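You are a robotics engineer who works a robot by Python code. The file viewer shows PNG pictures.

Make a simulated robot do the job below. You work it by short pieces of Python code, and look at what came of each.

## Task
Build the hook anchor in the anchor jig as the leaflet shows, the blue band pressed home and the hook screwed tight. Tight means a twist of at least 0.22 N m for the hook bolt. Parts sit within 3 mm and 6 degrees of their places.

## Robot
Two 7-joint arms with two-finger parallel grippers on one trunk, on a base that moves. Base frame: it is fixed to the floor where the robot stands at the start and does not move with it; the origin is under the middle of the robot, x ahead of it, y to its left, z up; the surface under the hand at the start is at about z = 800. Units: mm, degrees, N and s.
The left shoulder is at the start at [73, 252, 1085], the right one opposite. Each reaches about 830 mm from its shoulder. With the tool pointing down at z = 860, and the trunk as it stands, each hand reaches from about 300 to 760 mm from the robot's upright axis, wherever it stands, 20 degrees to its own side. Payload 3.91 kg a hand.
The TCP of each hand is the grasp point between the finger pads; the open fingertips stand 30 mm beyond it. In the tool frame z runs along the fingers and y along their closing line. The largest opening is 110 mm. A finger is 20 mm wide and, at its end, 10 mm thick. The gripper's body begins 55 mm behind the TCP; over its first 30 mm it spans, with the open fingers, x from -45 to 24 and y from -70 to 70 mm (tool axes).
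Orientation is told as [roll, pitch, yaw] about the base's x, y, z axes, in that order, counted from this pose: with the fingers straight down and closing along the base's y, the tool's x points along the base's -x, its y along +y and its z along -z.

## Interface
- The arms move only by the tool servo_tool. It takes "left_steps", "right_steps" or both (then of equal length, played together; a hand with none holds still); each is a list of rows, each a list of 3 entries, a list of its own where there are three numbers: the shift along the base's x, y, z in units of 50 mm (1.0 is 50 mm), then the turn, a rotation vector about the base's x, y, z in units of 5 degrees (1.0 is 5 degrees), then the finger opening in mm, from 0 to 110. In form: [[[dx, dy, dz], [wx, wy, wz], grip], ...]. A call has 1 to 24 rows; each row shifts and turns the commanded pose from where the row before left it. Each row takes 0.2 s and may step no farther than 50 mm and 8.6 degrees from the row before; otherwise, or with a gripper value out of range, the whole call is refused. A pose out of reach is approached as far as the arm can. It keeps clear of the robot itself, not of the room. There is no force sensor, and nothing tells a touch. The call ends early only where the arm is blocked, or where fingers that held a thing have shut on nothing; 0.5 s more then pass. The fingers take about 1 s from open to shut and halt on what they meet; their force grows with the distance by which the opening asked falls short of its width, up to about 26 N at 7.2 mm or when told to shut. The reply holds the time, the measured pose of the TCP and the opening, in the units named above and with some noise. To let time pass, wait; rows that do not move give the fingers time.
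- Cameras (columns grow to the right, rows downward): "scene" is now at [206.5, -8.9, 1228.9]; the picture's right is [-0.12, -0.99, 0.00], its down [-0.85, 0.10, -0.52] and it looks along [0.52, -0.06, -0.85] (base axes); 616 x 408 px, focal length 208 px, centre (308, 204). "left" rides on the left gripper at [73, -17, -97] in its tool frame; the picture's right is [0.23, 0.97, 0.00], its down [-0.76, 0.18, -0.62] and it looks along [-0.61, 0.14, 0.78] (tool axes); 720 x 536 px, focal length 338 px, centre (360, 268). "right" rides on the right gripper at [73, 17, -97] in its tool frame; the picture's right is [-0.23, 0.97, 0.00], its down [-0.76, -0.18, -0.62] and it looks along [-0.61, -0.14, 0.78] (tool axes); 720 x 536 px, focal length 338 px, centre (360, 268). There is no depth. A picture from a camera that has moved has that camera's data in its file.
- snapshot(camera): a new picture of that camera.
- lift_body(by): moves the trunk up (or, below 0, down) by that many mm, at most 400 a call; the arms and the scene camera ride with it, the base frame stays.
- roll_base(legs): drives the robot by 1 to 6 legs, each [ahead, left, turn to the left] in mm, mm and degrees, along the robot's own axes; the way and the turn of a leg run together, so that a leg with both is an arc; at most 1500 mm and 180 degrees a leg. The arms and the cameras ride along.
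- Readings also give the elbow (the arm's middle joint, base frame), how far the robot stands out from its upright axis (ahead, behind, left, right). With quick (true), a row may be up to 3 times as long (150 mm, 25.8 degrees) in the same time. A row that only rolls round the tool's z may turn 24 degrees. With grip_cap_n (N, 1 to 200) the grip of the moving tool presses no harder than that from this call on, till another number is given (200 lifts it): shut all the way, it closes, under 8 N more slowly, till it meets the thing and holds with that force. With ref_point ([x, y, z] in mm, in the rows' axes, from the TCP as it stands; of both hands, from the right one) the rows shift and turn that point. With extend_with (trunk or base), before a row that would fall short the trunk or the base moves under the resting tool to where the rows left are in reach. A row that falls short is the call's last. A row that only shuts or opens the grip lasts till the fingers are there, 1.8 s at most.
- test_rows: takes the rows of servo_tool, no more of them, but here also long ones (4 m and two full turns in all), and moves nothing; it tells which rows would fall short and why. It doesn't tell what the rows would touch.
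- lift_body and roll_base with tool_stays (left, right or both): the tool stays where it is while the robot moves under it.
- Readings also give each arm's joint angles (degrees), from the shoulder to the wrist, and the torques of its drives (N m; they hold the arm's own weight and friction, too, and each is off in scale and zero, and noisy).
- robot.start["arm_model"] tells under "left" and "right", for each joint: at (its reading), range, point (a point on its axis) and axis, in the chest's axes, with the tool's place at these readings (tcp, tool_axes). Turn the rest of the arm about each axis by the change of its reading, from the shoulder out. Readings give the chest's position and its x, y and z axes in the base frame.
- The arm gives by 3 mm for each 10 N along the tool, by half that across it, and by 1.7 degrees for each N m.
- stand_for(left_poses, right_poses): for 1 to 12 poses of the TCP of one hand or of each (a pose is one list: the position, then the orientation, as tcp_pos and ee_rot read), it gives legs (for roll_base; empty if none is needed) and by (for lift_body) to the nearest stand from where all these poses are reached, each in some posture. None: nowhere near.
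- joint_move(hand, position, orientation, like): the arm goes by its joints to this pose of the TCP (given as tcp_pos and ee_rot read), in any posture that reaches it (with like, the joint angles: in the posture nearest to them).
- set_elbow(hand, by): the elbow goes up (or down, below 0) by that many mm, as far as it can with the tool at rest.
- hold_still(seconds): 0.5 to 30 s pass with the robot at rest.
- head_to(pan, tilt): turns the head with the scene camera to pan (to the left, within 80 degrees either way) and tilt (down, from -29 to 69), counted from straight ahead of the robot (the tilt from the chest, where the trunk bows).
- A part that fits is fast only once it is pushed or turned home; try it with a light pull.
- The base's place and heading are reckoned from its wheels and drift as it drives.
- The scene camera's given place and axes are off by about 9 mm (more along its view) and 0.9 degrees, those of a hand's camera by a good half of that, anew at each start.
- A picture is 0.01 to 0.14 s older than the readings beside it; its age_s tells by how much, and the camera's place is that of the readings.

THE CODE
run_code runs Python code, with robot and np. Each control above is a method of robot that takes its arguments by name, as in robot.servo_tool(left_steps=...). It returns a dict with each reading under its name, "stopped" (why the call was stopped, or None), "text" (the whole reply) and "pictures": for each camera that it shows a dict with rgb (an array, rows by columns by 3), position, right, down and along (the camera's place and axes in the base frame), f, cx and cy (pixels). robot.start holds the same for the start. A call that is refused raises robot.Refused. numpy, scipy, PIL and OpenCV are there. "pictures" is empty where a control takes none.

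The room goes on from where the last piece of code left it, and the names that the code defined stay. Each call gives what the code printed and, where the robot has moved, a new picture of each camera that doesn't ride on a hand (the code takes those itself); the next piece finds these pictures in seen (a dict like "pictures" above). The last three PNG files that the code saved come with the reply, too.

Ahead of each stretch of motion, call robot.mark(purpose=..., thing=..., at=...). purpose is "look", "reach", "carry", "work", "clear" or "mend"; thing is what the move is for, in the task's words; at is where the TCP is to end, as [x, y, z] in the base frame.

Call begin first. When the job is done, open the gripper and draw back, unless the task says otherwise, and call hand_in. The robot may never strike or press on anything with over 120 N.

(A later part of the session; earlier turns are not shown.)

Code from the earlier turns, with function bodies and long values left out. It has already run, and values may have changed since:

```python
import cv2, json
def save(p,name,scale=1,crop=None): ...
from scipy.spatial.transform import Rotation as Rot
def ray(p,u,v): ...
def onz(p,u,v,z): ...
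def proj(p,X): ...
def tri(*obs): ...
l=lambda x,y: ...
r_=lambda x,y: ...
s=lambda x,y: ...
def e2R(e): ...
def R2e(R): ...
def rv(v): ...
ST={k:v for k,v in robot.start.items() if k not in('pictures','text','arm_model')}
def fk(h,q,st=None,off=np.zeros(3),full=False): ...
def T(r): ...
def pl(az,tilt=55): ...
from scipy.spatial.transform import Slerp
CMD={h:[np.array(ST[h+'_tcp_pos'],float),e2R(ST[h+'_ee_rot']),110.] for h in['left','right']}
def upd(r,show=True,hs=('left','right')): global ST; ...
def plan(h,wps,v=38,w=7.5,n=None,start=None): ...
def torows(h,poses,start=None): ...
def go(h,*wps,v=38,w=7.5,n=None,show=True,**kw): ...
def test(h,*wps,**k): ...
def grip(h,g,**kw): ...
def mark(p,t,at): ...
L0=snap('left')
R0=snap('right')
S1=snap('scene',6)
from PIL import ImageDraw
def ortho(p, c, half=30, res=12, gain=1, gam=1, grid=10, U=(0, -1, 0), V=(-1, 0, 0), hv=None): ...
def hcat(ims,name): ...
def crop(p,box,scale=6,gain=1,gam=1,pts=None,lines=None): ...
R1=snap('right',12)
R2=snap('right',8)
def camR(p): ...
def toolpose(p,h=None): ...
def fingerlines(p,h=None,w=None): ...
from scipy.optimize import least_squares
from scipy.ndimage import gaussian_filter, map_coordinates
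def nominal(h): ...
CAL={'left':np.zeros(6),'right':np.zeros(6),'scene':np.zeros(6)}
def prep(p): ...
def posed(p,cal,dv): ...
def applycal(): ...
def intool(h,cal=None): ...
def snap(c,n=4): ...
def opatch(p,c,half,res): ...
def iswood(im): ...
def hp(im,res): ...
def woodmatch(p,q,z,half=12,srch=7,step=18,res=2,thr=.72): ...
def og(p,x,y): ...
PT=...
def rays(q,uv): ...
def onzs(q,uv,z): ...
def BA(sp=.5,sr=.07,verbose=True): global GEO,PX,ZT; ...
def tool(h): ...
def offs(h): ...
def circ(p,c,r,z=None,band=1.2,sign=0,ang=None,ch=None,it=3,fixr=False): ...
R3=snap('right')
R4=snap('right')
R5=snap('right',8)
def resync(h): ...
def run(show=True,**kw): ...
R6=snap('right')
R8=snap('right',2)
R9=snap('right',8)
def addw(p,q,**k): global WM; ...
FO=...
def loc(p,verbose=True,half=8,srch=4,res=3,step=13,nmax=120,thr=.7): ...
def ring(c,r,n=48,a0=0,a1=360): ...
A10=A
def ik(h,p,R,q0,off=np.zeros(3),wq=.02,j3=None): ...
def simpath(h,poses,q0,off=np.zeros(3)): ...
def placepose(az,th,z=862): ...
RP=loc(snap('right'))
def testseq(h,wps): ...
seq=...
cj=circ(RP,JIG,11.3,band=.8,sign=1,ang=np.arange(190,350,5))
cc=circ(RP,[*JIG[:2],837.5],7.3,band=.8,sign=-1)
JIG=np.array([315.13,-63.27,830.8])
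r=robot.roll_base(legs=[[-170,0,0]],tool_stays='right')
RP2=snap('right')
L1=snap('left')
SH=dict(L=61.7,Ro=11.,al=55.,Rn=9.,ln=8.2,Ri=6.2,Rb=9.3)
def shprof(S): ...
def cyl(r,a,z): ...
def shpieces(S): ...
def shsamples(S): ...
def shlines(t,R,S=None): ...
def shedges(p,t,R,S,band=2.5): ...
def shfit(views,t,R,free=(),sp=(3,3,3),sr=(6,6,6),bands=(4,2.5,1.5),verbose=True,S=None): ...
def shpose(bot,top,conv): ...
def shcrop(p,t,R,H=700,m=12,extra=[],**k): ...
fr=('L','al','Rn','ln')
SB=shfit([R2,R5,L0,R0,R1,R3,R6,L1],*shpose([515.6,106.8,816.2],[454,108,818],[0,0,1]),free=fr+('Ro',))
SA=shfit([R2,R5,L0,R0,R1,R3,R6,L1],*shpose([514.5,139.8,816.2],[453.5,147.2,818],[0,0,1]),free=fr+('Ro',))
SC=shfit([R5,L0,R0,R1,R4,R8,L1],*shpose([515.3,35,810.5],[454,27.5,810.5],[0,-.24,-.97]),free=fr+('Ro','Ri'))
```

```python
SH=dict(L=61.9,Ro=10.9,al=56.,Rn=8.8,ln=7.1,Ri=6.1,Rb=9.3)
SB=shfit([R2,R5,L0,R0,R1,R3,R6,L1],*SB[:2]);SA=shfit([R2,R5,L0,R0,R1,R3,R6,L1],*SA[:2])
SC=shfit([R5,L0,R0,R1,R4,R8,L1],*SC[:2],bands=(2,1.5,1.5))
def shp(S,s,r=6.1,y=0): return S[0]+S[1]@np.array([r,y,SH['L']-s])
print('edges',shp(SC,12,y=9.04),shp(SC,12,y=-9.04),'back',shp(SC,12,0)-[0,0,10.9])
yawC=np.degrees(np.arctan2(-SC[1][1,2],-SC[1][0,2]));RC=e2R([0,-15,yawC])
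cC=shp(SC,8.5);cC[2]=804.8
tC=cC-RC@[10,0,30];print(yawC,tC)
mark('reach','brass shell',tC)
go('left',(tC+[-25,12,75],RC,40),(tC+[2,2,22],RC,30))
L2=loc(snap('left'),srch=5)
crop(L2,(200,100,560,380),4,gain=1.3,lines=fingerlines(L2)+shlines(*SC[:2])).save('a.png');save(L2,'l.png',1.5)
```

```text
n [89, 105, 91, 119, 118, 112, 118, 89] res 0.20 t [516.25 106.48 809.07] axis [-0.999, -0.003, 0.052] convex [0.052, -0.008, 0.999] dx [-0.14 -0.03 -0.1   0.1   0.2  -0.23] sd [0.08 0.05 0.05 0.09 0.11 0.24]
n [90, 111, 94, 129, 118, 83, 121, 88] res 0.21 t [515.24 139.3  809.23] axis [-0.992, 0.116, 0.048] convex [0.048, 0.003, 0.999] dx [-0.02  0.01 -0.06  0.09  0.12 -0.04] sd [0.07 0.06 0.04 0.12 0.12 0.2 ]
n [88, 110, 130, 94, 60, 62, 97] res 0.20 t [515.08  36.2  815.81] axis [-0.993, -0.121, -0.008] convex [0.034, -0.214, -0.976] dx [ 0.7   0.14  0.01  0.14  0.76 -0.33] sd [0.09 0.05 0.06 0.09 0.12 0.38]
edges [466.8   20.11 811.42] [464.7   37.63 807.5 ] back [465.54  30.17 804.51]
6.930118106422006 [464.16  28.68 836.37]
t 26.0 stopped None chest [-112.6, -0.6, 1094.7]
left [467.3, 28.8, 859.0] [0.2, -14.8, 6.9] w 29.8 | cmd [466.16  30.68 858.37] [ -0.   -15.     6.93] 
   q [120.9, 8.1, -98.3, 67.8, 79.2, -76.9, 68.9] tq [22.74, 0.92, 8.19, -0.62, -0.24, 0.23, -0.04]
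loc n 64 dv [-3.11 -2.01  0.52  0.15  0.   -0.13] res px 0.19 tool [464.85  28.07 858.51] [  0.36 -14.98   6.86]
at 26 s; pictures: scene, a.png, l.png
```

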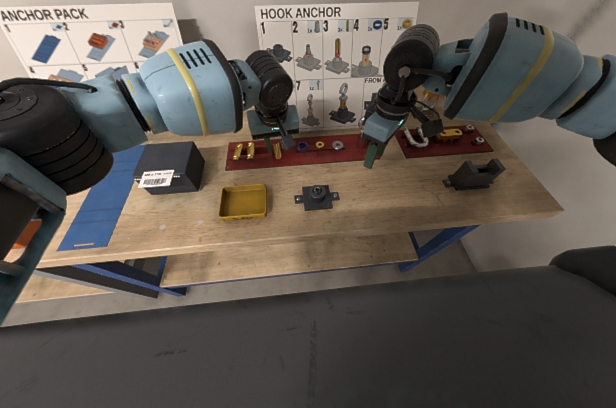

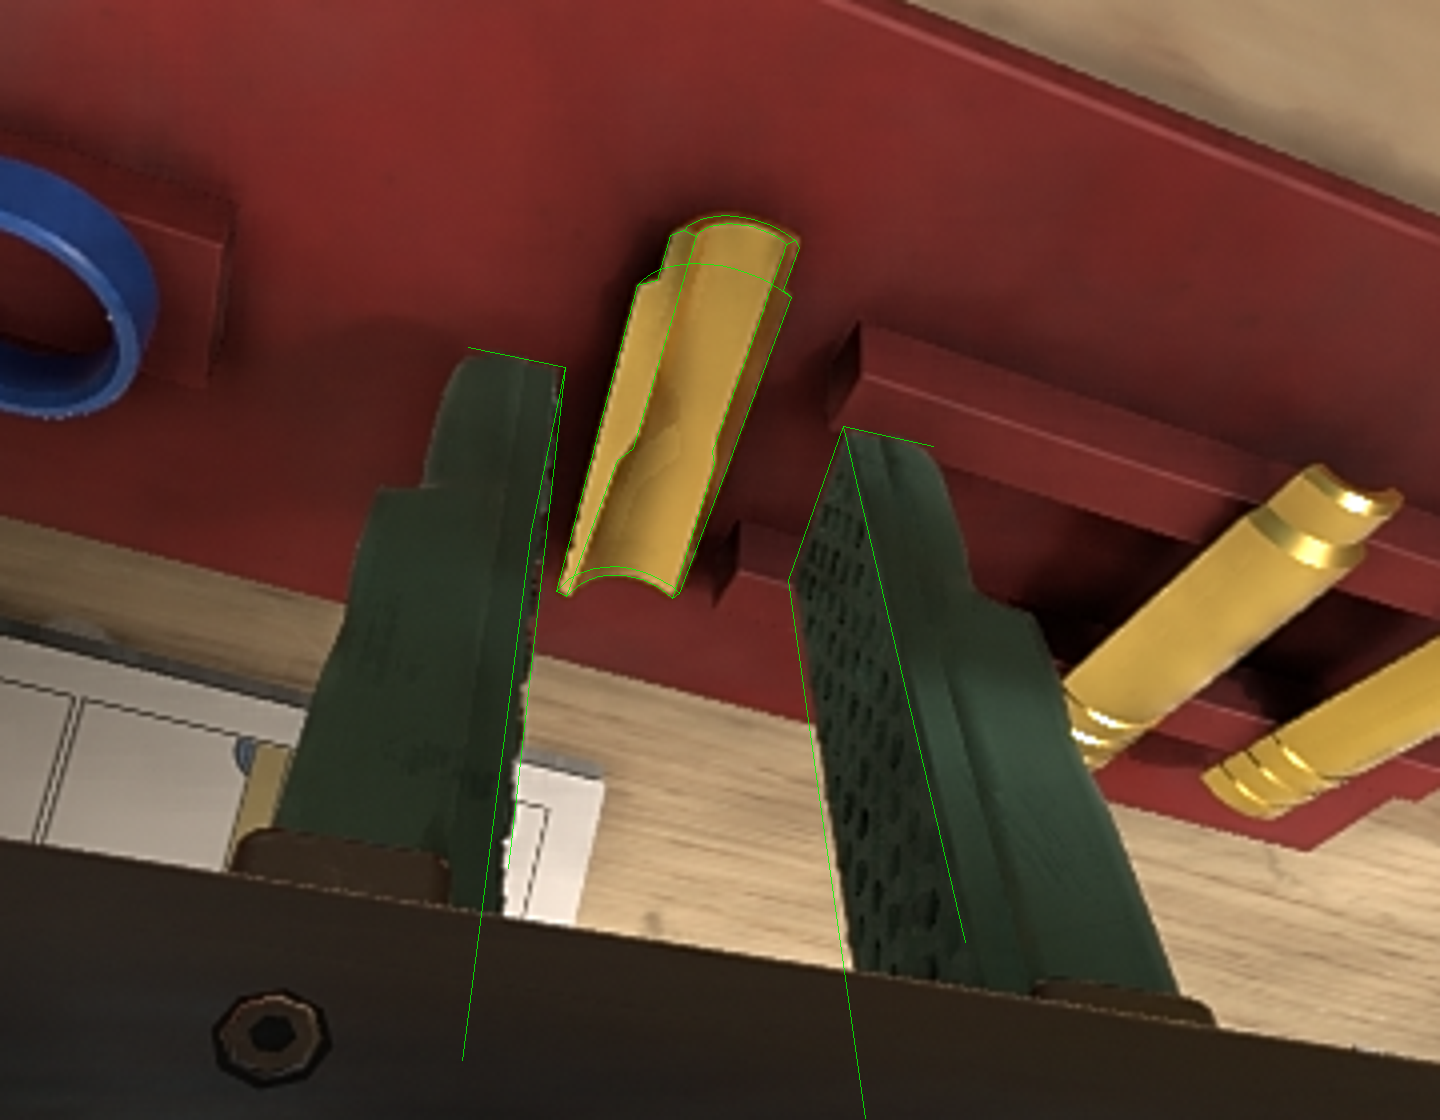

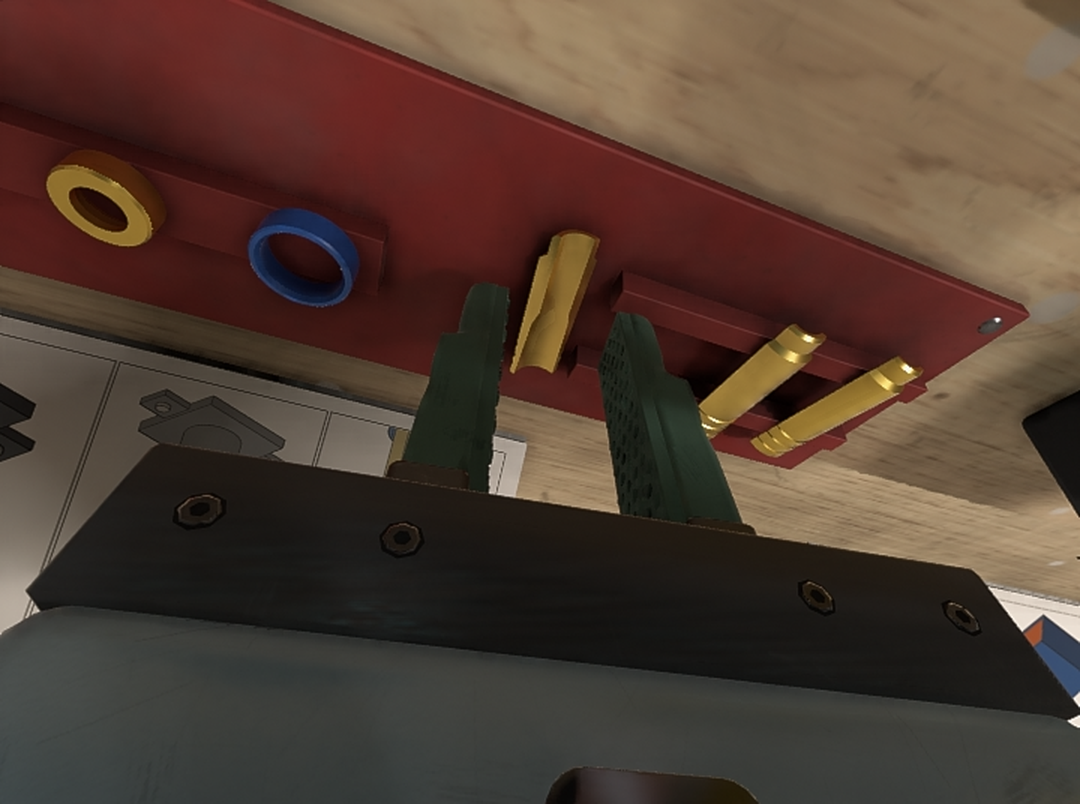

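```python
addw(L2,R1);addw(L2,R5);addw(L1,R1,half=10,res=2,srch=4);addw(L1,R9,half=10,res=2,srch=4);addw(L1,L0,half=10,res=2,srch=4);addw(L1,L2,half=10,res=2,srch=4)
cb=circ(L2,PX['blue'],14,band=1,sign=-1,ch=[-1,0,1],ang=np.r_[-130:40:5]);cy=circ(L2,PX['yellow'],6,band=1,sign=1,ch=[0,1,0]);print(cb,cy)
PT['yellow'].append((L2,*proj(L2,cy[0])));PT['rail1'].append((L2,200+861/4,100+371/4));PT['conej'].append((L1,*proj(L1,circ(L1,PX['conej'],7.3,sign=-1,band=1)[0])))
FO+=[('left',29.8,-1,1,200+560/4,100+370/4),('left',29.8,1,1,200+846/4,100+431/4),('left',29.8,1,-1,200+790/4,100+579/4)]
BA(sp=1.0,verbose=False);print(CAL,GEO,PX['jig'],PX['conej'],PX['rail1'],PX['rail1b'],L2['dv'],L1['dv'],L0['dv'])
def relocate():
    global JIG,SA,SB,SC
    JIG=PX['jig'].copy()
    for p in(R6,R8,RP2):loc(p,verbose=False,srch=5)
relocate()
SB=shfit([R2,R5,L0,R0,R1,R3,L2,L1],*SB[:2]);SA=shfit([R2,R5,L0,R0,R1,R3,L2,L1],*SA[:2]);SC=shfit([R5,L0,R0,R1,L2,L2,R8,L1],*SC[:2],bands=(2,1.5,1.5))
print('edges',shp(SC,27,y=9.04),shp(SC,27,y=-9.04),'back',shp(SC,27,0)-[0,0,10.9])
RC=e2R([0,-22,yawC]);cC=shp(SC,26.8);cC[2]=shp(SC,27,0)[2]-10.7;tC=cC-RC@[10,0,30]
fp=np.array([[10,12,19],[10,22,19],[10,22,30],[-10,22,30],[-10,12,30],[10,12,30],[10,12,19]])@RC.T+tC;print(tC,fp)
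ims=[]
for p in(L2,R5,L0):
    im=ortho(p,[485,42,PX['rail1'][2]],25,10,gain=1.6,grid=5);d=ImageDraw.Draw(im);d.line([((42+25-q[1])*10,(485+25-q[0])*10) for q in fp],fill=(255,255,255));ims.append(im)
hcat(ims,'a.png')
```

```text
wood 29 5 14
wood 29 16 18
wood 27 5 107
wood 27 20 77
wood 27 1 141
wood 27 29 69
(array([485.91, -44.04, 821.16]), np.float64(14.035142528964895), 0.08037281321687129) (array([485.4 , -94.12, 821.37]), np.float64(6.487284204333348), 0.04126609313898433)
{'left': array([-3.93,  1.22,  0.17,  0.32, -0.25, -0.02]), 'right': array([-1.57,  4.27,  2.28, -0.51,  0.09,  0.16]), 'scene': array([ -0.3 ,   1.47, -16.18,   0.44,  -0.16,  -0.73])} [799.58   9.47  22.99 -63.5   25.08  45.69   0.66] [315.74 -62.8  830.81] [315.69 -62.72 837.53] [463.1   46.81 815.02] [471.82  47.   815.29] [-2.64 -1.28  0.53  0.    0.05 -0.09] [-2.05 -2.35 -0.21  0.05 -0.06 -0.1 ] [-1.49 -2.54  0.51 -0.01  0.04  0.09]
n [89, 100, 92, 119, 118, 119, 98, 89] res 0.20 t [516.3  106.65 809.21] axis [-0.999, -0.006, 0.054] convex [0.054, -0.004, 0.999] dx [ 0.21  0.12 -0.05  0.13  0.12  0.21] sd [0.07 0.05 0.06 0.09 0.11 0.21]
n [89, 112, 96, 138, 118, 89, 128, 89] res 0.21 t [515.25 139.46 809.29] axis [-0.992, 0.112, 0.051] convex [0.052, 0.007, 0.999] dx [ 0.19  0.02 -0.02  0.26  0.22  0.22] sd [0.06 0.06 0.05 0.12 0.11 0.19]
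n [85, 110, 129, 95, 81, 81, 63, 99] res 0.21 t [515.15  36.8  815.98] axis [-0.992, -0.125, -0.001] convex [0.03, -0.23, -0.973] dx [-0.5  -0.23 -0.11 -0.32 -0.33  0.91] sd [0.09 0.04 0.06 0.08 0.09 0.33]
edges [481.8   22.32 812.11] [479.62  39.77 807.91] back [480.53  32.44 805.04]
[478.56  30.78 836.8 ] [[474.97  42.43 815.44]
 [473.77  52.36 815.44]
 [477.86  52.85 805.24]
 [496.27  55.09 812.73]
 [497.47  45.17 812.73]
 [479.06  42.93 805.24]
 [474.97  42.43 815.44]]
at 26 s; pictures: a.png
```

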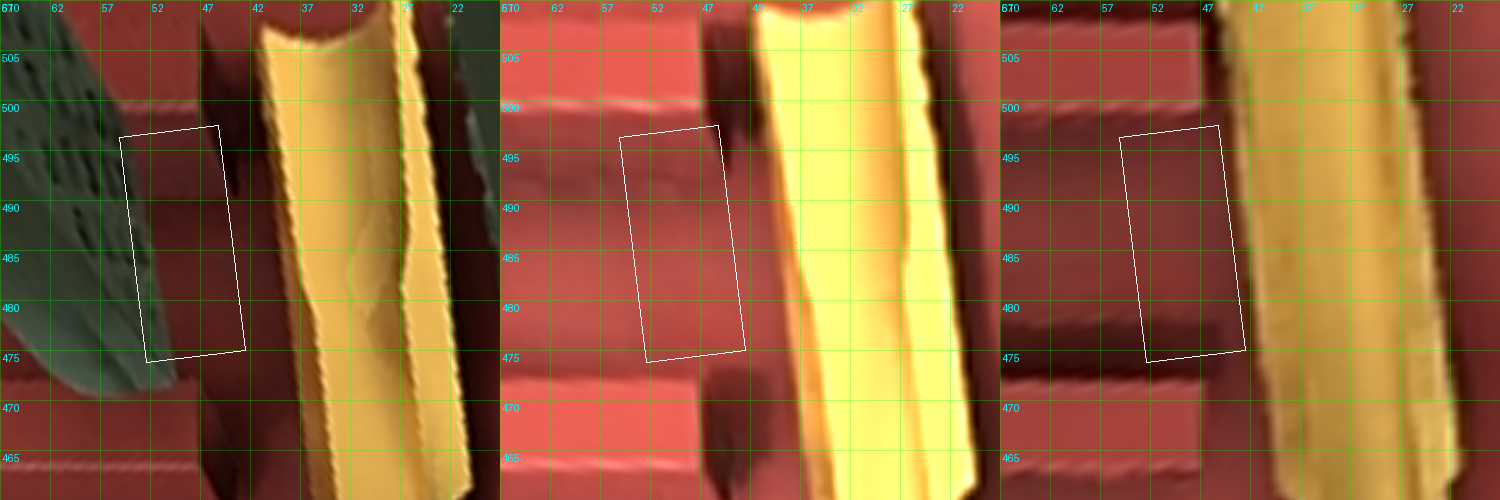

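```python
REF=[R9,RP,R5,R1,R2,L2,L1,R0,L0]
def W(view,t,R=None):
    """commanded pose that should bring the tool to the true pose t,R, given a located view"""
    t0,R0_=view['tool'];c=view['cmd']
    return (c[0]+np.array(t)-t0, c[1] if R is None else c[1]@R0_.T@R)
mark('reach','brass shell',tC)
go('left',(*W(L2,tC+[0,0,8],RC),25),n=3,show=False)
A=loc(snap('left'),srch=5);print('err',A['tool'][0]-tC)
go('left',(*W(A,tC+[0,0,.2],RC),25),n=3)
L3=loc(snap('left'),srch=5);print('err',L3['tool'][0]-tC)
crop(L3,(250,130,500,340),5,gain=1.6,lines=fingerlines(L3)+shlines(*SC[:2])).save('a.png')
```

```text
loc n 48 dv [-3.79 -2.06  0.42  0.01 -0.02 -0.14] res px 0.11 tool [478.55  31.07 844.5 ] [ -0.15 -22.04   7.03]
err [-0.01  0.29  7.7 ]
t 27.8 stopped None chest [-112.7, -0.6, 1094.8]
left [480.5, 31.3, 837.6] [-0.1, -22.0, 6.9] w 25.7 | cmd [479.48  32.47 837.31] [ -0.07 -22.04   6.84] 
   q [119.3, 8.7, -100.9, 70.1, 70.9, -71.6, 73.7] tq [22.44, 0.19, 7.85, -1.08, -0.19, 0.19, -0.03]
loc n 46 dv [-3.67 -1.07  0.8   0.01  0.01 -0.28] res px 0.13 tool [477.59  30.61 837.93] [ -0.23 -22.09   6.95]
err [-0.97 -0.17  1.13]
at 28 s; pictures: scene, a.png
```

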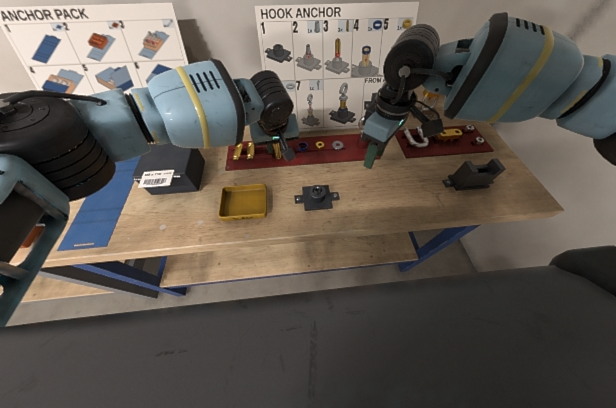

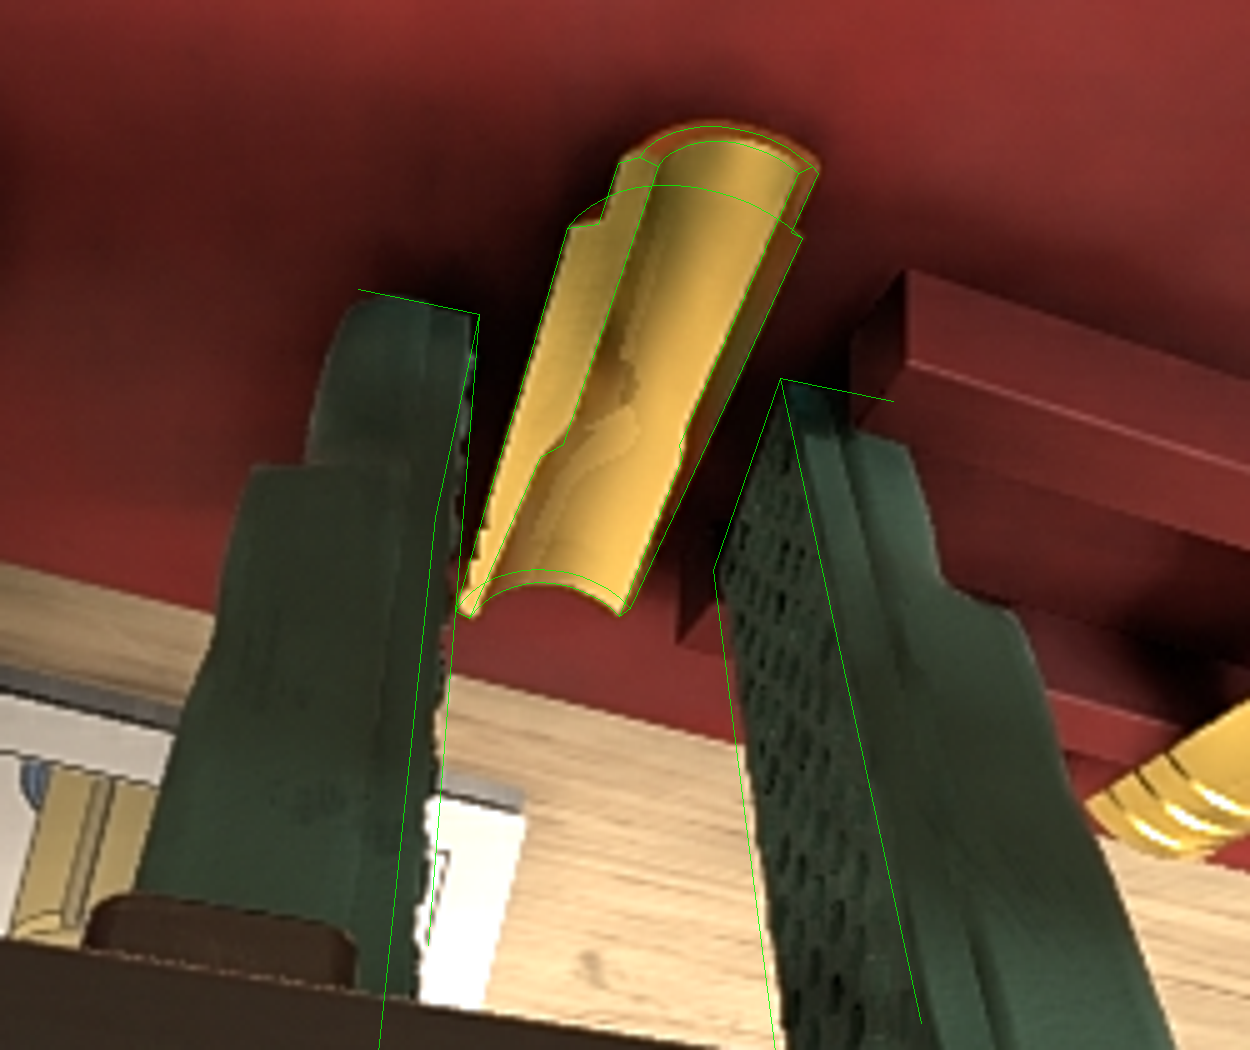

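```python
p0=CMD['left'][0]+[.8,0,-1.4];Rg=CMD['left'][1]
run(left=[(p0,Rg,25),(p0,Rg,25),(p0,Rg,0),(p0,Rg,0),(p0,Rg,0)],grip_cap_n=10)
L4=loc(snap('left'),srch=5);print('err',L4['tool'][0]-tC)
S4=shfit([L4],*SC[:2],sp=(.7,2,.7))
crop(L4,(250,130,500,340),5,gain=1.6,lines=fingerlines(L4)+shlines(*S4[:2])).save('a.png')
```

```text
t 29.4 stopped None chest [-112.8, -0.7, 1094.7]
left [480.3, 28.7, 837.5] [-0.1, -22.2, 6.9] w 16.4 | cmd [480.28  32.47 835.91] [ -0.07 -22.04   6.84] 
   q [119.3, 8.6, -100.9, 70.0, 70.8, -71.6, 73.7] tq [20.77, 1.46, 7.11, -0.9, -0.12, 0.05, -0.13]
loc n 47 dv [-2.41 -1.08  0.96  0.01 -0.   -0.2 ] res px 0.11 tool [477.76  29.48 837.89] [ -0.16 -22.29   6.92]
err [-0.8  -1.3   1.08]
n [36] res 0.18 t [515.57  36.31 815.76] axis [-0.99, -0.139, 0.002] convex [0.034, -0.255, -0.966] dx [ 0.34  1.15 -0.36 -0.82  0.02  1.49] sd [0.58 0.31 0.62 0.27 0.31 1.11]
at 29 s; pictures: scene, a.png
```

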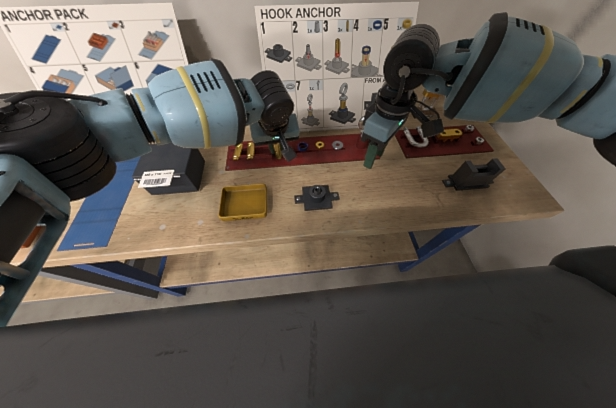

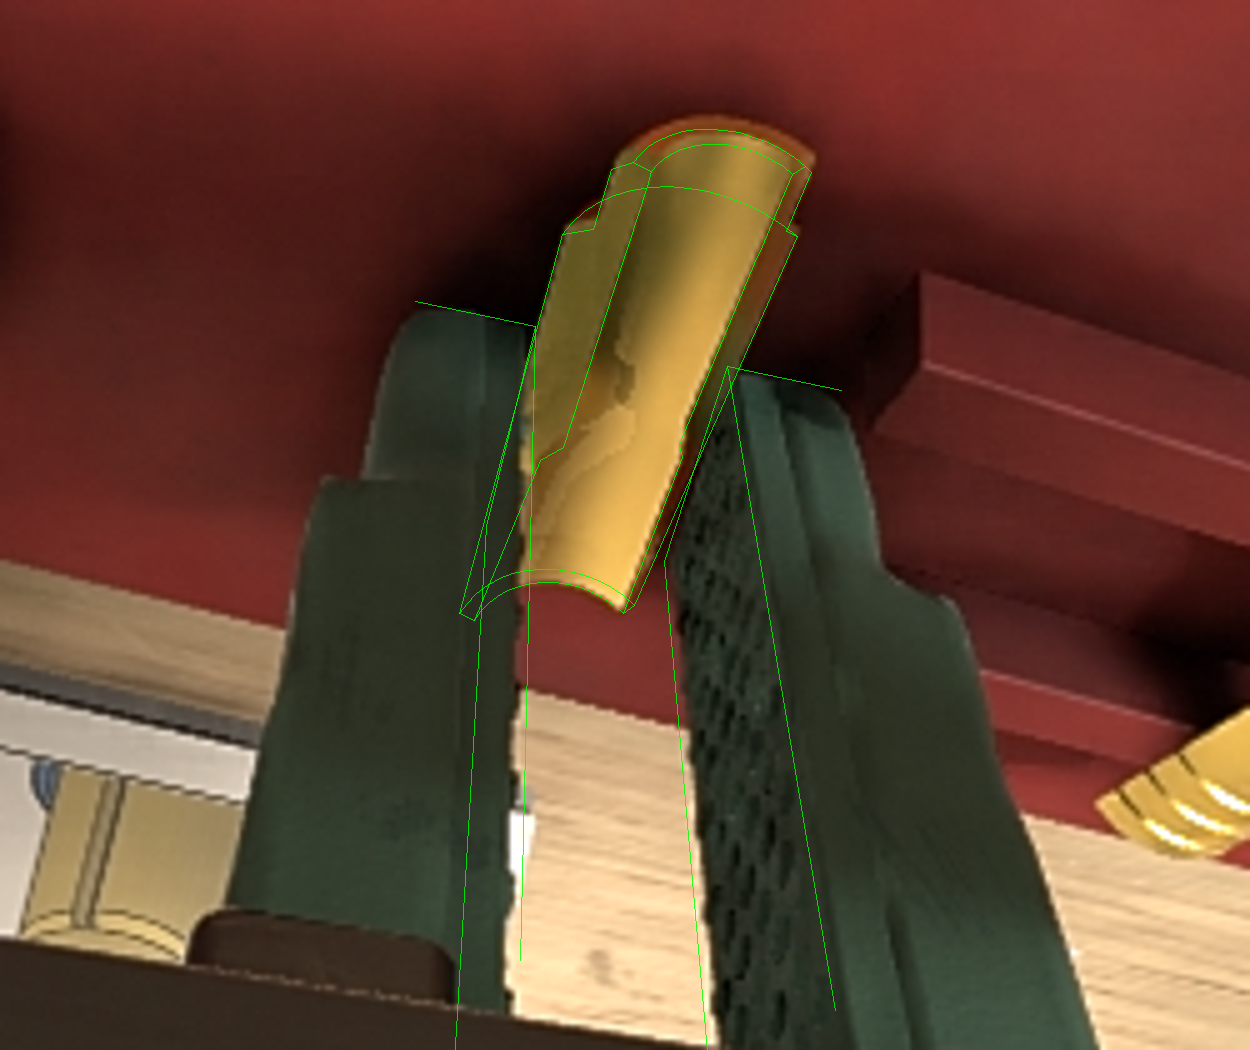

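```python
mark('carry','brass shell',placepose(107,22,850)[0])
go('left',(CMD['left'][0]+[-.5,-1.5,6],),(CMD['left'][0]+[-1,-2,22],),n=5)
L5=loc(snap('left'),srch=5)
def rel(view,S): t,R=view['tool'];return R.T@(S[0]-t),R.T@S[1]
def ab(view,G): t,R=view['tool'];return t+R@G[0],R@G[1]
G=rel(L4,SC)
S5=shfit([L5],*ab(L5,G),sp=(.7,2,.7),bands=(3,2,1.5));print(G[0],rel(L5,S5)[0])
crop(L5,(250,130,500,340),5,gain=1.6,lines=shlines(*S5[:2])).save('a.png')
```

```text
t 31.0 stopped None chest [-112.7, -0.7, 1094.7]
left [479.4, 28.1, 858.7] [0.0, -22.2, 6.9] w 16.4 | cmd [479.28  30.47 857.91] [ -0.07 -22.04   6.84] 
   q [120.9, 8.8, -99.5, 70.8, 71.8, -73.7, 73.3] tq [22.14, 1.35, 8.0, -1.1, -0.33, 0.28, -0.14]
loc n 57 dv [-2.42 -1.65 -0.15 -0.01 -0.01 -0.16] res px 0.12 tool [477.26  28.18 858.72] [ -0.08 -22.25   6.94]
n [66] res 0.11 t [513.97  34.63 837.09] axis [-0.992, -0.129, -0.009] convex [0.045, -0.275, -0.96] dx [ 0.24  1.29  0.7  -0.06  0.56  2.86] sd [0.55 0.27 0.58 0.21 0.27 0.83]
[-26.85   2.86  34.68] [-26.26   2.01  34.11]
at 31 s; pictures: scene, a.png
```

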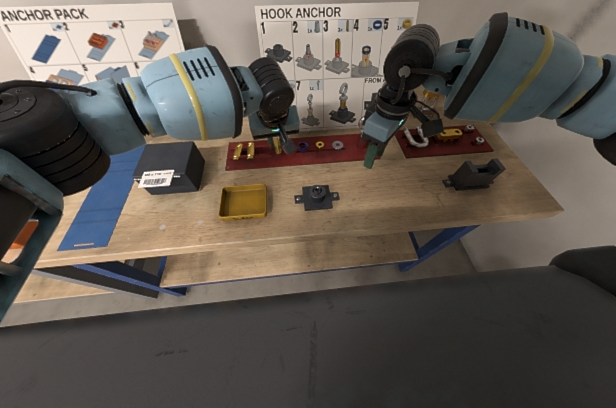

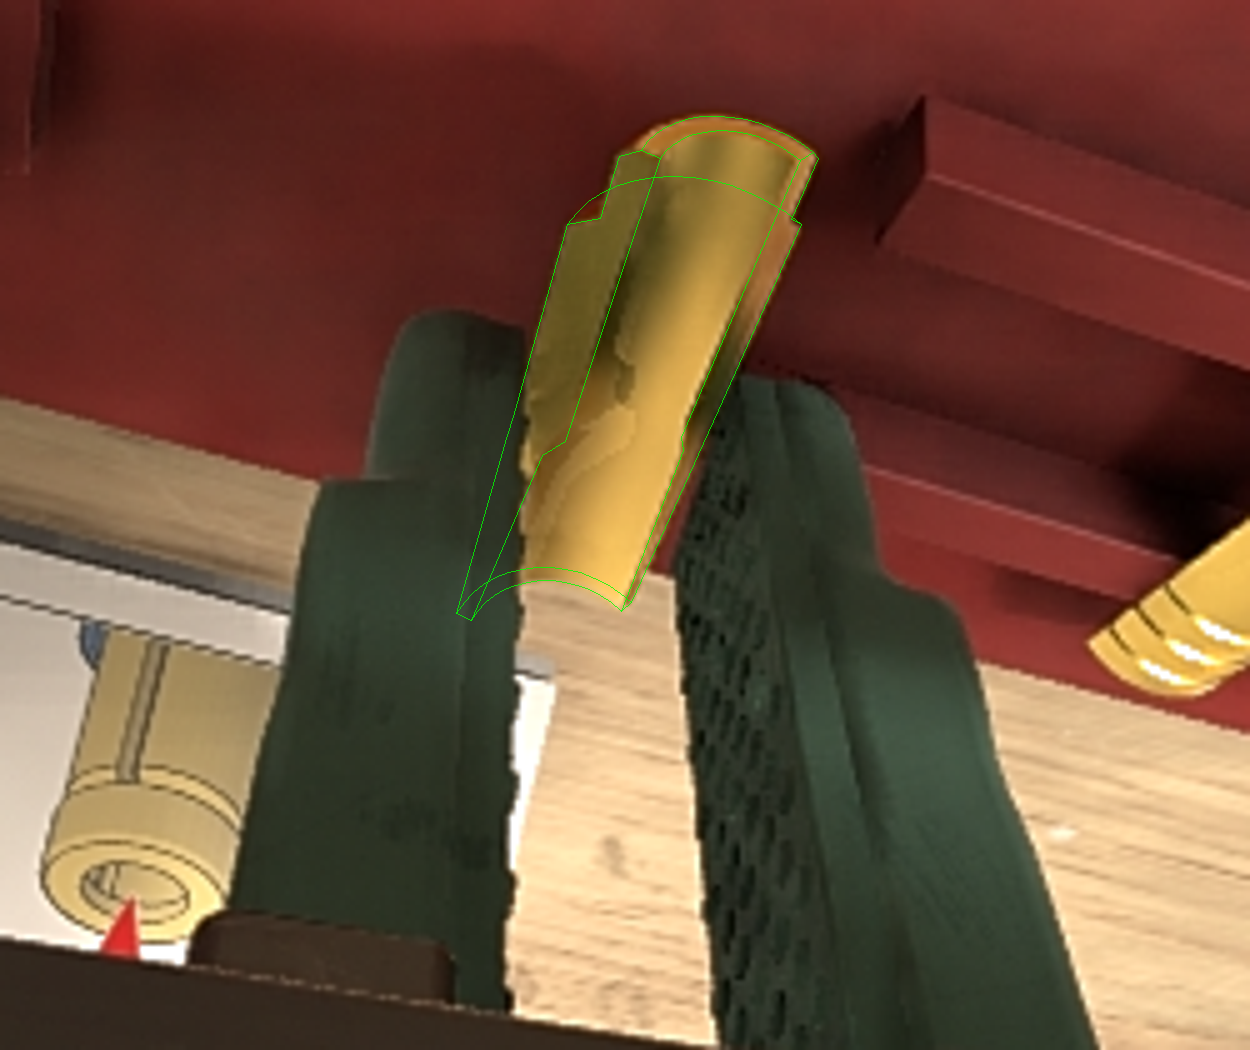

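```python
GC=rel(L5,S5)
def toolfor(G,az,zb,dr=0,dt=0,tilt=0,piv=None):
    Rs=rv([0,0,az]);ts=np.array([JIG[0],JIG[1],zb])+Rs@[dr,dt,0]
    if tilt:
        pv=ts+Rs@[10,0,0 if piv is None else piv-zb];Rt=rv(Rs[:,1]*tilt);ts=pv+Rt@(ts-pv);Rs=Rt@Rs
    R=Rs@G[1].T;return ts-R@G[0],R
BODY=np.array([[x,y,z] for x in(-50,28) for y in(-72,72) for z in(-55,-125)]+[[95,y,z] for y in(-40,40) for z in(-90,-130)]+[[x,y,-190] for x in(-55,55) for y in(-55,55)],float)
def lowest(ps,G=None): return [int((BODY@R.T+p)[:,2].min()) for p,R,g in ps],[] if G is None else [int((np.vstack(shlines(*G))@R.T+p)[:,2].min()) for p,R,g in ps]
tp,Rp=toolfor(GC,-60,846);print(tp,R2e(Rp))
dW=L5['cmd'][0]-L5['tool'][0]
def mid(R1_,R2_,u): return Slerp([0,1],Rot.from_matrix([R1_,R2_]))(u).as_matrix()
p0,R_=CMD['left'][:2]
wps=[(p0*.7+tp*.3+[0,0,55],mid(R_,Rp,.3)),(p0*.15+tp*.85+[0,0,35],mid(R_,Rp,.85)),(tp+dW,Rp)]
ps=plan('left',wps,w=8.3);print(len(ps),lowest(ps,GC));test('left',*wps,w=8.3)
Q,e=simpath('left',ps,ST['left_joint angles']);print(Q.round()[::3],e,fk('left',Q[-1],full=True)[2][[3,5]])
```

```text
[312.1  -41.06 883.03] [ -1.39  68.29 102.59]
16 ([907, 924, 939, 949, 948, 939, 930, 921, 913, 906, 900, 894, 889, 881, 863, 855], [834, 850, 864, 874, 876, 874, 873, 872, 871, 870, 870, 870, 871, 866, 851, 845])
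every row is in reach
[[122.  10. -99.  72.  75. -74.  75.]
 [126.  15. -95.  76.  92. -73.  89.]
 [124.  21. -94.  84. 103. -62. 105.]
 [122.  28. -95.  94. 108. -47. 123.]
 [118.  33. -98. 105. 103. -26. 145.]
 [ 84.  34. -70. 112.  71. -31. 169.]] 0.15855517128003468 [[145.2  412.07 917.78]
 [271.32 132.44 952.5 ]]
at 31 s; pictures: scene
```

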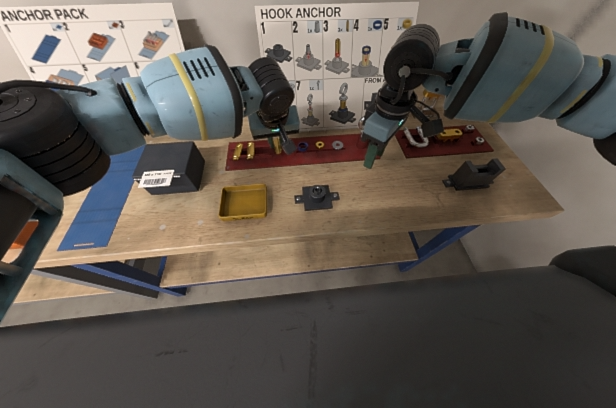

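```python
mark('carry','brass shell',tp-[0,0,25])
run(left=ps)
def look2(G,az,rb=(3,2,1.5),**k):
    global LA,RA
    LA=loc(snap('left'),srch=6);RA=loc(snap('right'),srch=5)
    S=shfit([LA,RA],*ab(LA,G),sp=(.7,1,.7),sr=(2,2,2),bands=rb);report(S,az);return S
def report(S,az):
    Rs=rv([0,0,az]);b=Rs.T@(S[0]+S[1]@[9,0,0]-JIG)-[9,0,0]
    print('bottom off (radial, tangential, z)',b,'rot (about r,t,z)',np.degrees(Rot.from_matrix(Rs.T@S[1]).as_rotvec()))
def jigl(): return [ring(JIG,11.3)]+[np.array([JIG+cyl(9,a,0),JIG+cyl(14,a,0)]) for a in(0,120,240)]
def show2(S,name='a.png',gain=1.6,gam=.8): hcat([shcrop(LA,*S[:2],H=900,m=28,extra=jigl(),gain=gain,gam=gam),shcrop(RA,*S[:2],H=800,m=28,extra=jigl(),gain=gain,gam=gam)],name)
S6=look2(GC,-60);show2(S6);save(LA,'l.png',1.5)
```

```text
t 34.7 stopped None chest [-112.5, -0.7, 1094.2]
left [316.4, -42.4, 883.1] [-2.0, 68.0, 101.9] w 16.4 | cmd [314.12 -38.77 882.22] [ -1.39  68.29 102.59] 
   q [89.0, 34.2, -75.3, 111.8, 70.4, -27.6, 172.6] tq [16.09, 0.86, 8.74, 3.13, 0.02, 1.12, -0.04]
loc n 200 dv [-2.3  -0.94 -0.2  -0.02  0.02 -0.05] res px 0.09 tool [314.29 -40.76 882.83] [ -1.68  67.99 102.19]
loc n 169 dv [-0.97  0.96 -0.75 -0.04  0.02  0.06] res px 0.20 tool [ 364.81 -203.18  900.68] [ 0.2   0.17 44.98]
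n [19, 50] res 0.22 t [317.85 -62.06 846.2 ] axis [0.004, -0.018, 1.0] convex [0.496, -0.868, -0.017] dx [ 0.21 -0.03  0.43  0.14  0.74 -0.14] sd [0.18 0.11 0.12 0.2  0.29 0.64]
bottom off (radial, tangential, z) [ 0.41  2.15 15.23] rot (about r,t,z) [ 0.33  0.99 -0.26]
at 35 s; pictures: scene, a.png, l.png
```

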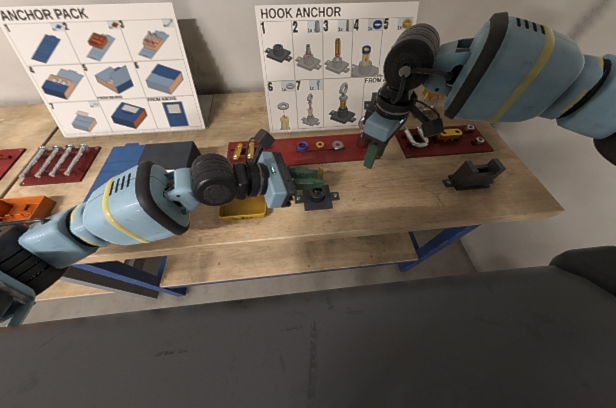

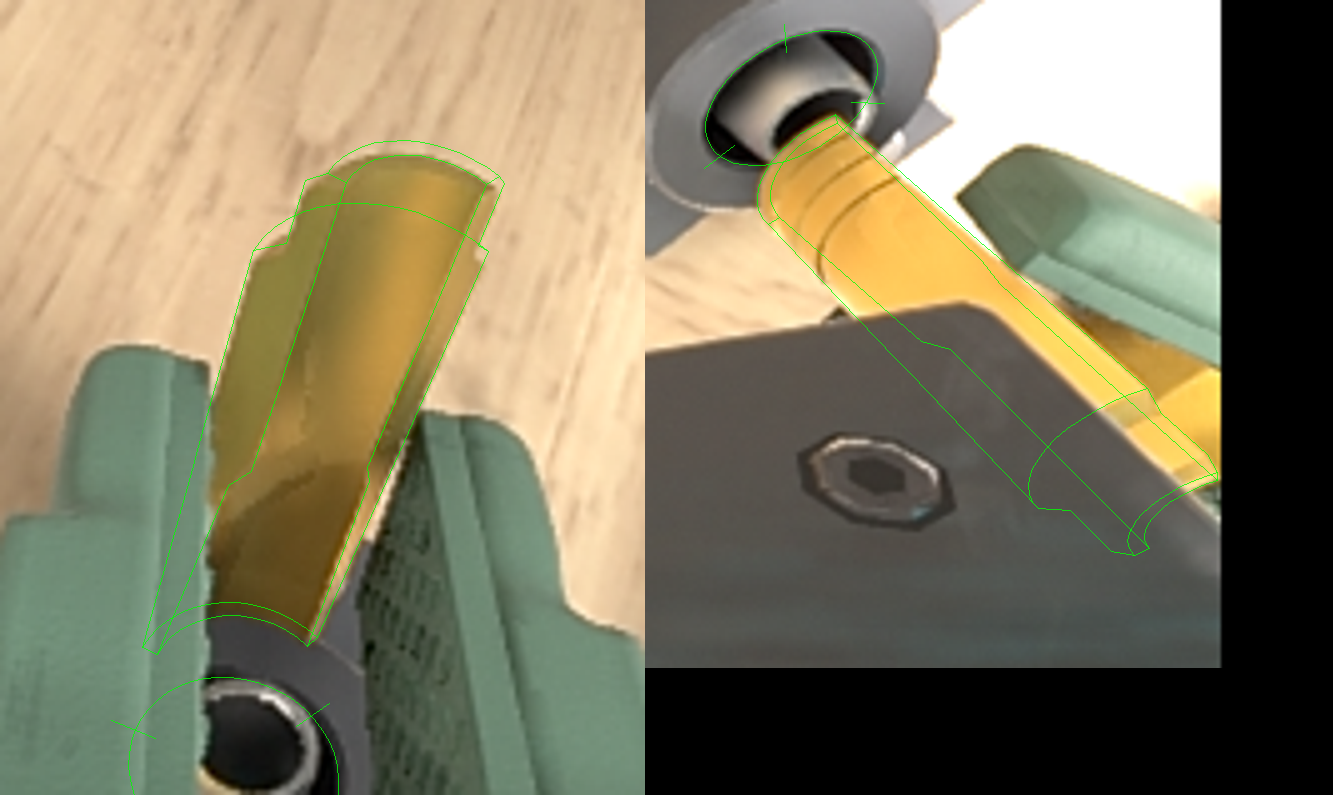

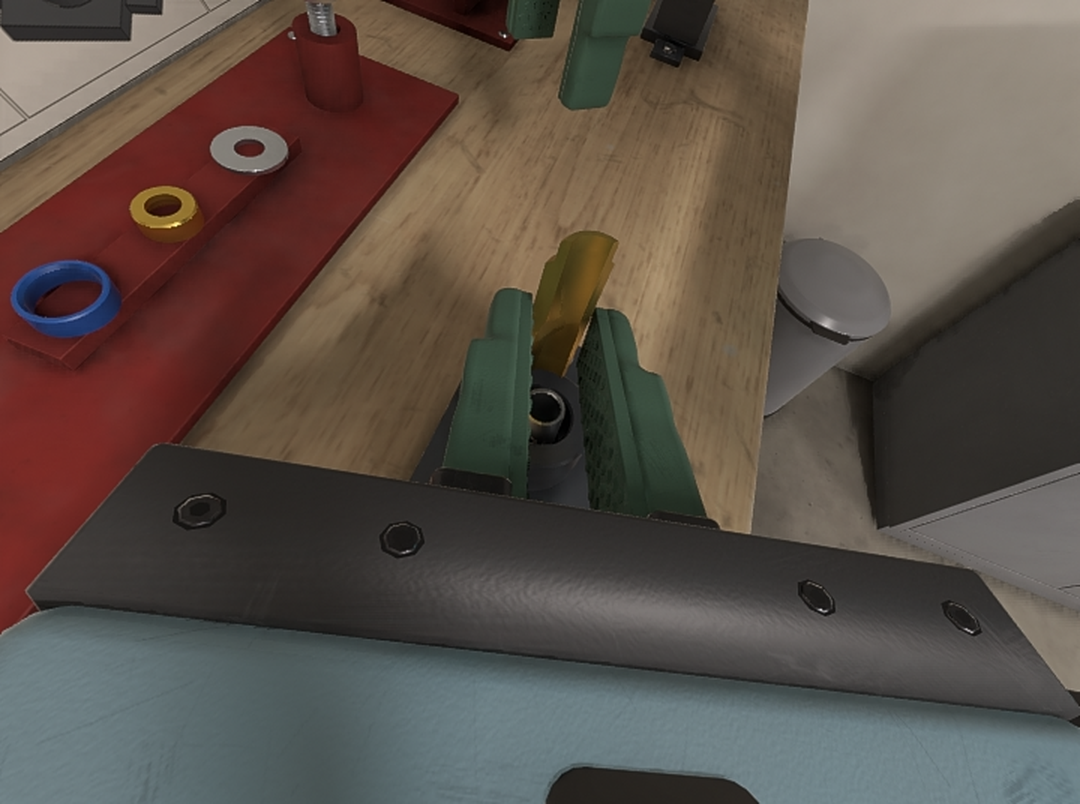

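```python
def virt(img,view): q=dict(view);q['rgb']=img['rgb'];return q
for p,an in((LA,np.r_[150:300:5]),(RA,np.r_[110:250:5])): print(circ(p,PX['conej'],7.3,sign=-1,band=.8,ang=an,fixr=True)[0]-PX['conej'])
print(circ(RA,JIG,11.45,band=.8,sign=1,ang=np.arange(170,360,5)),JIG)
S6=shfit([virt(L5,LA),RA],*S6[:2],sp=(.7,1,.7),sr=(2,2,2),bands=(1.5,1.5));report(S6,-60);GC=rel(LA,S6)
go('left',W(LA,*toolfor(GC,-60,841,.1)),W(LA,*toolfor(GC,-60,833,.1)),n=4)
def look2(G,az,img,fit=True):
    global LA,RA
    LA=loc(snap('left'),srch=6,verbose=False);RA=loc(snap('right'),srch=5,verbose=False)
    report(ab(LA,G),az)
    S=shfit([virt(img,LA),RA],*ab(LA,G),sp=(.7,1,.7),sr=(2,2,2),bands=(2,1.5)) if fit else ab(LA,G)
    if fit: report(S,az)
    return S
S6=look2(GC,-60,L5);show2(S6)
```

```text
[-0.1   0.05  0.  ]
[-0.01 -0.28  0.  ]
(array([315.97, -61.88, 830.81]), np.float64(12.071242281666144), 0.03549080684159911) [315.74 -62.8  830.81]
n [42, 48] res 0.20 t [317.94 -62.03 846.18] axis [0.0, -0.018, 1.0] convex [0.497, -0.868, -0.016] dx [-0.04 -0.02 -0.02  0.19 -0.09  0.03] sd [0.18 0.1  0.12 0.18 0.29 0.48]
bottom off (radial, tangential, z) [ 0.43  2.25 15.22] rot (about r,t,z) [ 0.51  0.9  -0.23]
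t 35.8 stopped None chest [-112.6, -0.6, 1094.2]
left [313.4, -41.7, 868.1] [-0.7, 69.3, 103.3] w 16.4 | cmd [311.88 -38.98 868.65] [ -0.76  69.3  103.4 ] 
   q [81.2, 32.8, -68.8, 110.8, 71.1, -30.1, 166.4] tq [16.48, 0.65, 8.75, 4.16, 0.11, 1.04, -0.04]
bottom off (radial, tangential, z) [-0.14 -0.08  0.6 ] rot (about r,t,z) [-0.36 -0.08 -0.18]
n [67, 74] res 0.22 t [315.61 -62.63 831.21] axis [0.004, 0.017, 1.0] convex [0.502, -0.864, 0.013] dx [-0.48  0.26 -0.12 -0.33 -0.65  0.34] sd [0.07 0.05 0.09 0.12 0.15 0.36]
bottom off (radial, tangential, z) [-0.21 -0.01  0.51] rot (about r,t,z) [-0.69 -0.73  0.16]
at 36 s; pictures: scene, a.png
```

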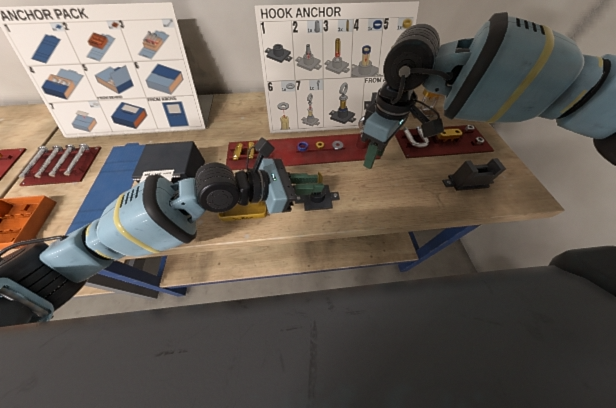

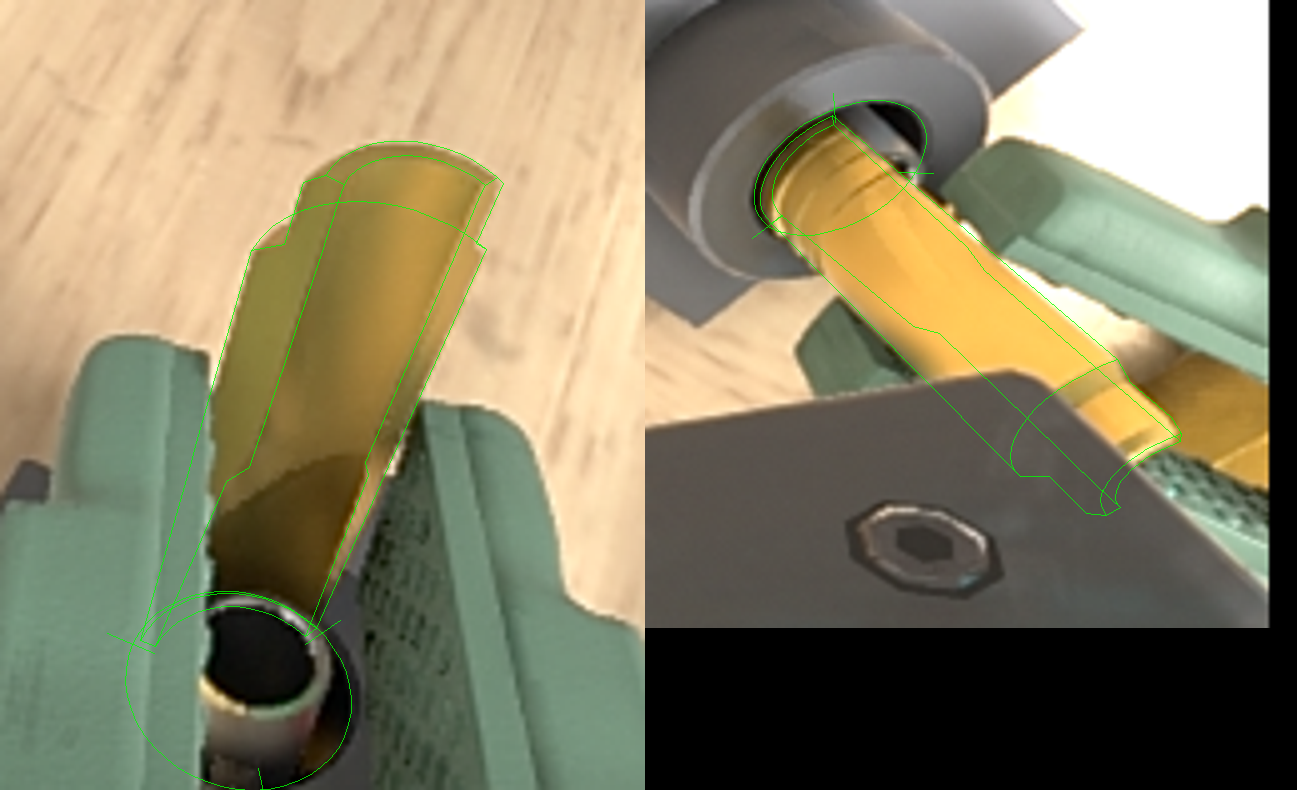

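```python
def wrist(h): return np.array(ST[h+'_joint torques'][4:])
def force(h,tq0,pt):
    X,RR,ps,axs=fk(h,ST[h+'_joint angles'],full=True);d=np.array(ST[h+'_joint torques'])-tq0
    Jm=np.cross(axs,np.array(pt)-ps)/1000;w=1/np.array([.6,.6,.4,.4,.07,.07,.05])
    return np.linalg.lstsq(Jm*w[:,None],-d*w,rcond=None)[0]
tq0=np.array(ST['left_joint torques'])
go('left',(CMD['left'][0]+[.1,-.15,-5],),n=3,show=False);F=force('left',tq0,JIG);print(F,wrist('left'))
if F[2]<2.5:
    go('left',(CMD['left'][0]+[0,0,-6],),n=3);print(force('left',tq0,JIG))
S7=look2(GC,-60,L5,False);show2(S7)
```

```text
t 37.1 stopped stopped in row 3 (left hand): the held thing left the tool; the commanded pose is now the measured one chest [-111.9, -0.7, 1095.0]
left [311.3, -41.0, 864.1] [-0.7, 69.3, 103.0] w 2.4 | cmd [311.98 -39.13 863.65] [ -0.76  69.3  103.4 ] 
   q [78.0, 31.8, -65.6, 110.6, 70.8, -32.3, 164.2] tq [16.32, 1.05, 7.79, 3.98, 0.22, 1.0, -0.12]
t: 37.1
left_tcp_pos: [311.3, -41.0, 864.1]
left_ee_rot: [-0.7, 69.3, 103.0]
left_gripper_width: 2.4
left_joint angles: [78.0, 31.8, -65.6, 110.6, 70.8, -32.3, 164.2]
left_joint torques: [16.32, 1.05, 7.79, 3.98, 0.22, 1.0, -0.12]
left_elbow: [129.6, 404.6, 891.8]
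right_tcp_pos: [365.8, -204.2, 900.0]
right_ee_rot: [0.2, 0.2, 45.0]
right_gripper_width: 40.9
right_joint angles: [123.5, 40.6, -92.6, 98.1, -87.9, 89.1, -167.7]
right_joint torques: [18.43, -0.03, 9.09, -0.45, 0.0, 0.09, -0.04]
right_elbow: [178.1, -444.5, 1093.5]
left joints allow a turn about the tool's z of: [360.0, -40.0]
trunk travel left (down, up): [-348.0, 166.0]
robot x, y, heading: [-168.9, -1.5, -0.3]
stands out: [592.0, 307.0, 477.0, 514.0]
chest position: [-111.9, -0.7, 1095.0]
chest axes: [[0.8585, 0.0003, -0.5128], [-0.0004, 1.0, 0.0], [0.5128, 0.0002, 0.8585]]
head pan, tilt: [-6.8, 58.5]
stopped in row 3 (left hand): the held thing left the tool; the commanded pose is now the measured one
!! ['stopped in row 3 (left hand): the held thing left the tool; the commanded pose is now the measured one']
[0.19 1.04 0.77] [ 0.22  1.   -0.12]
t 38.0 stopped None chest [-112.0, -0.6, 1095.0]
left [313.6, -40.9, 857.8] [-0.9, 69.4, 103.2] w 0.0 | cmd [313.68 -40.45 857.25] [ -0.35  69.15 103.58] 
   q [77.5, 31.8, -65.8, 110.0, 71.3, -31.6, 163.0] tq [14.93, 1.34, 7.09, 3.88, 0.16, 0.76, -0.15]
[0.15 1.64 2.35]
bottom off (radial, tangential, z) [-0.74 -0.06 -9.09] rot (about r,t,z) [-0.35 -0.23 -0.18]
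at 38 s; pictures: scene, a.png
```

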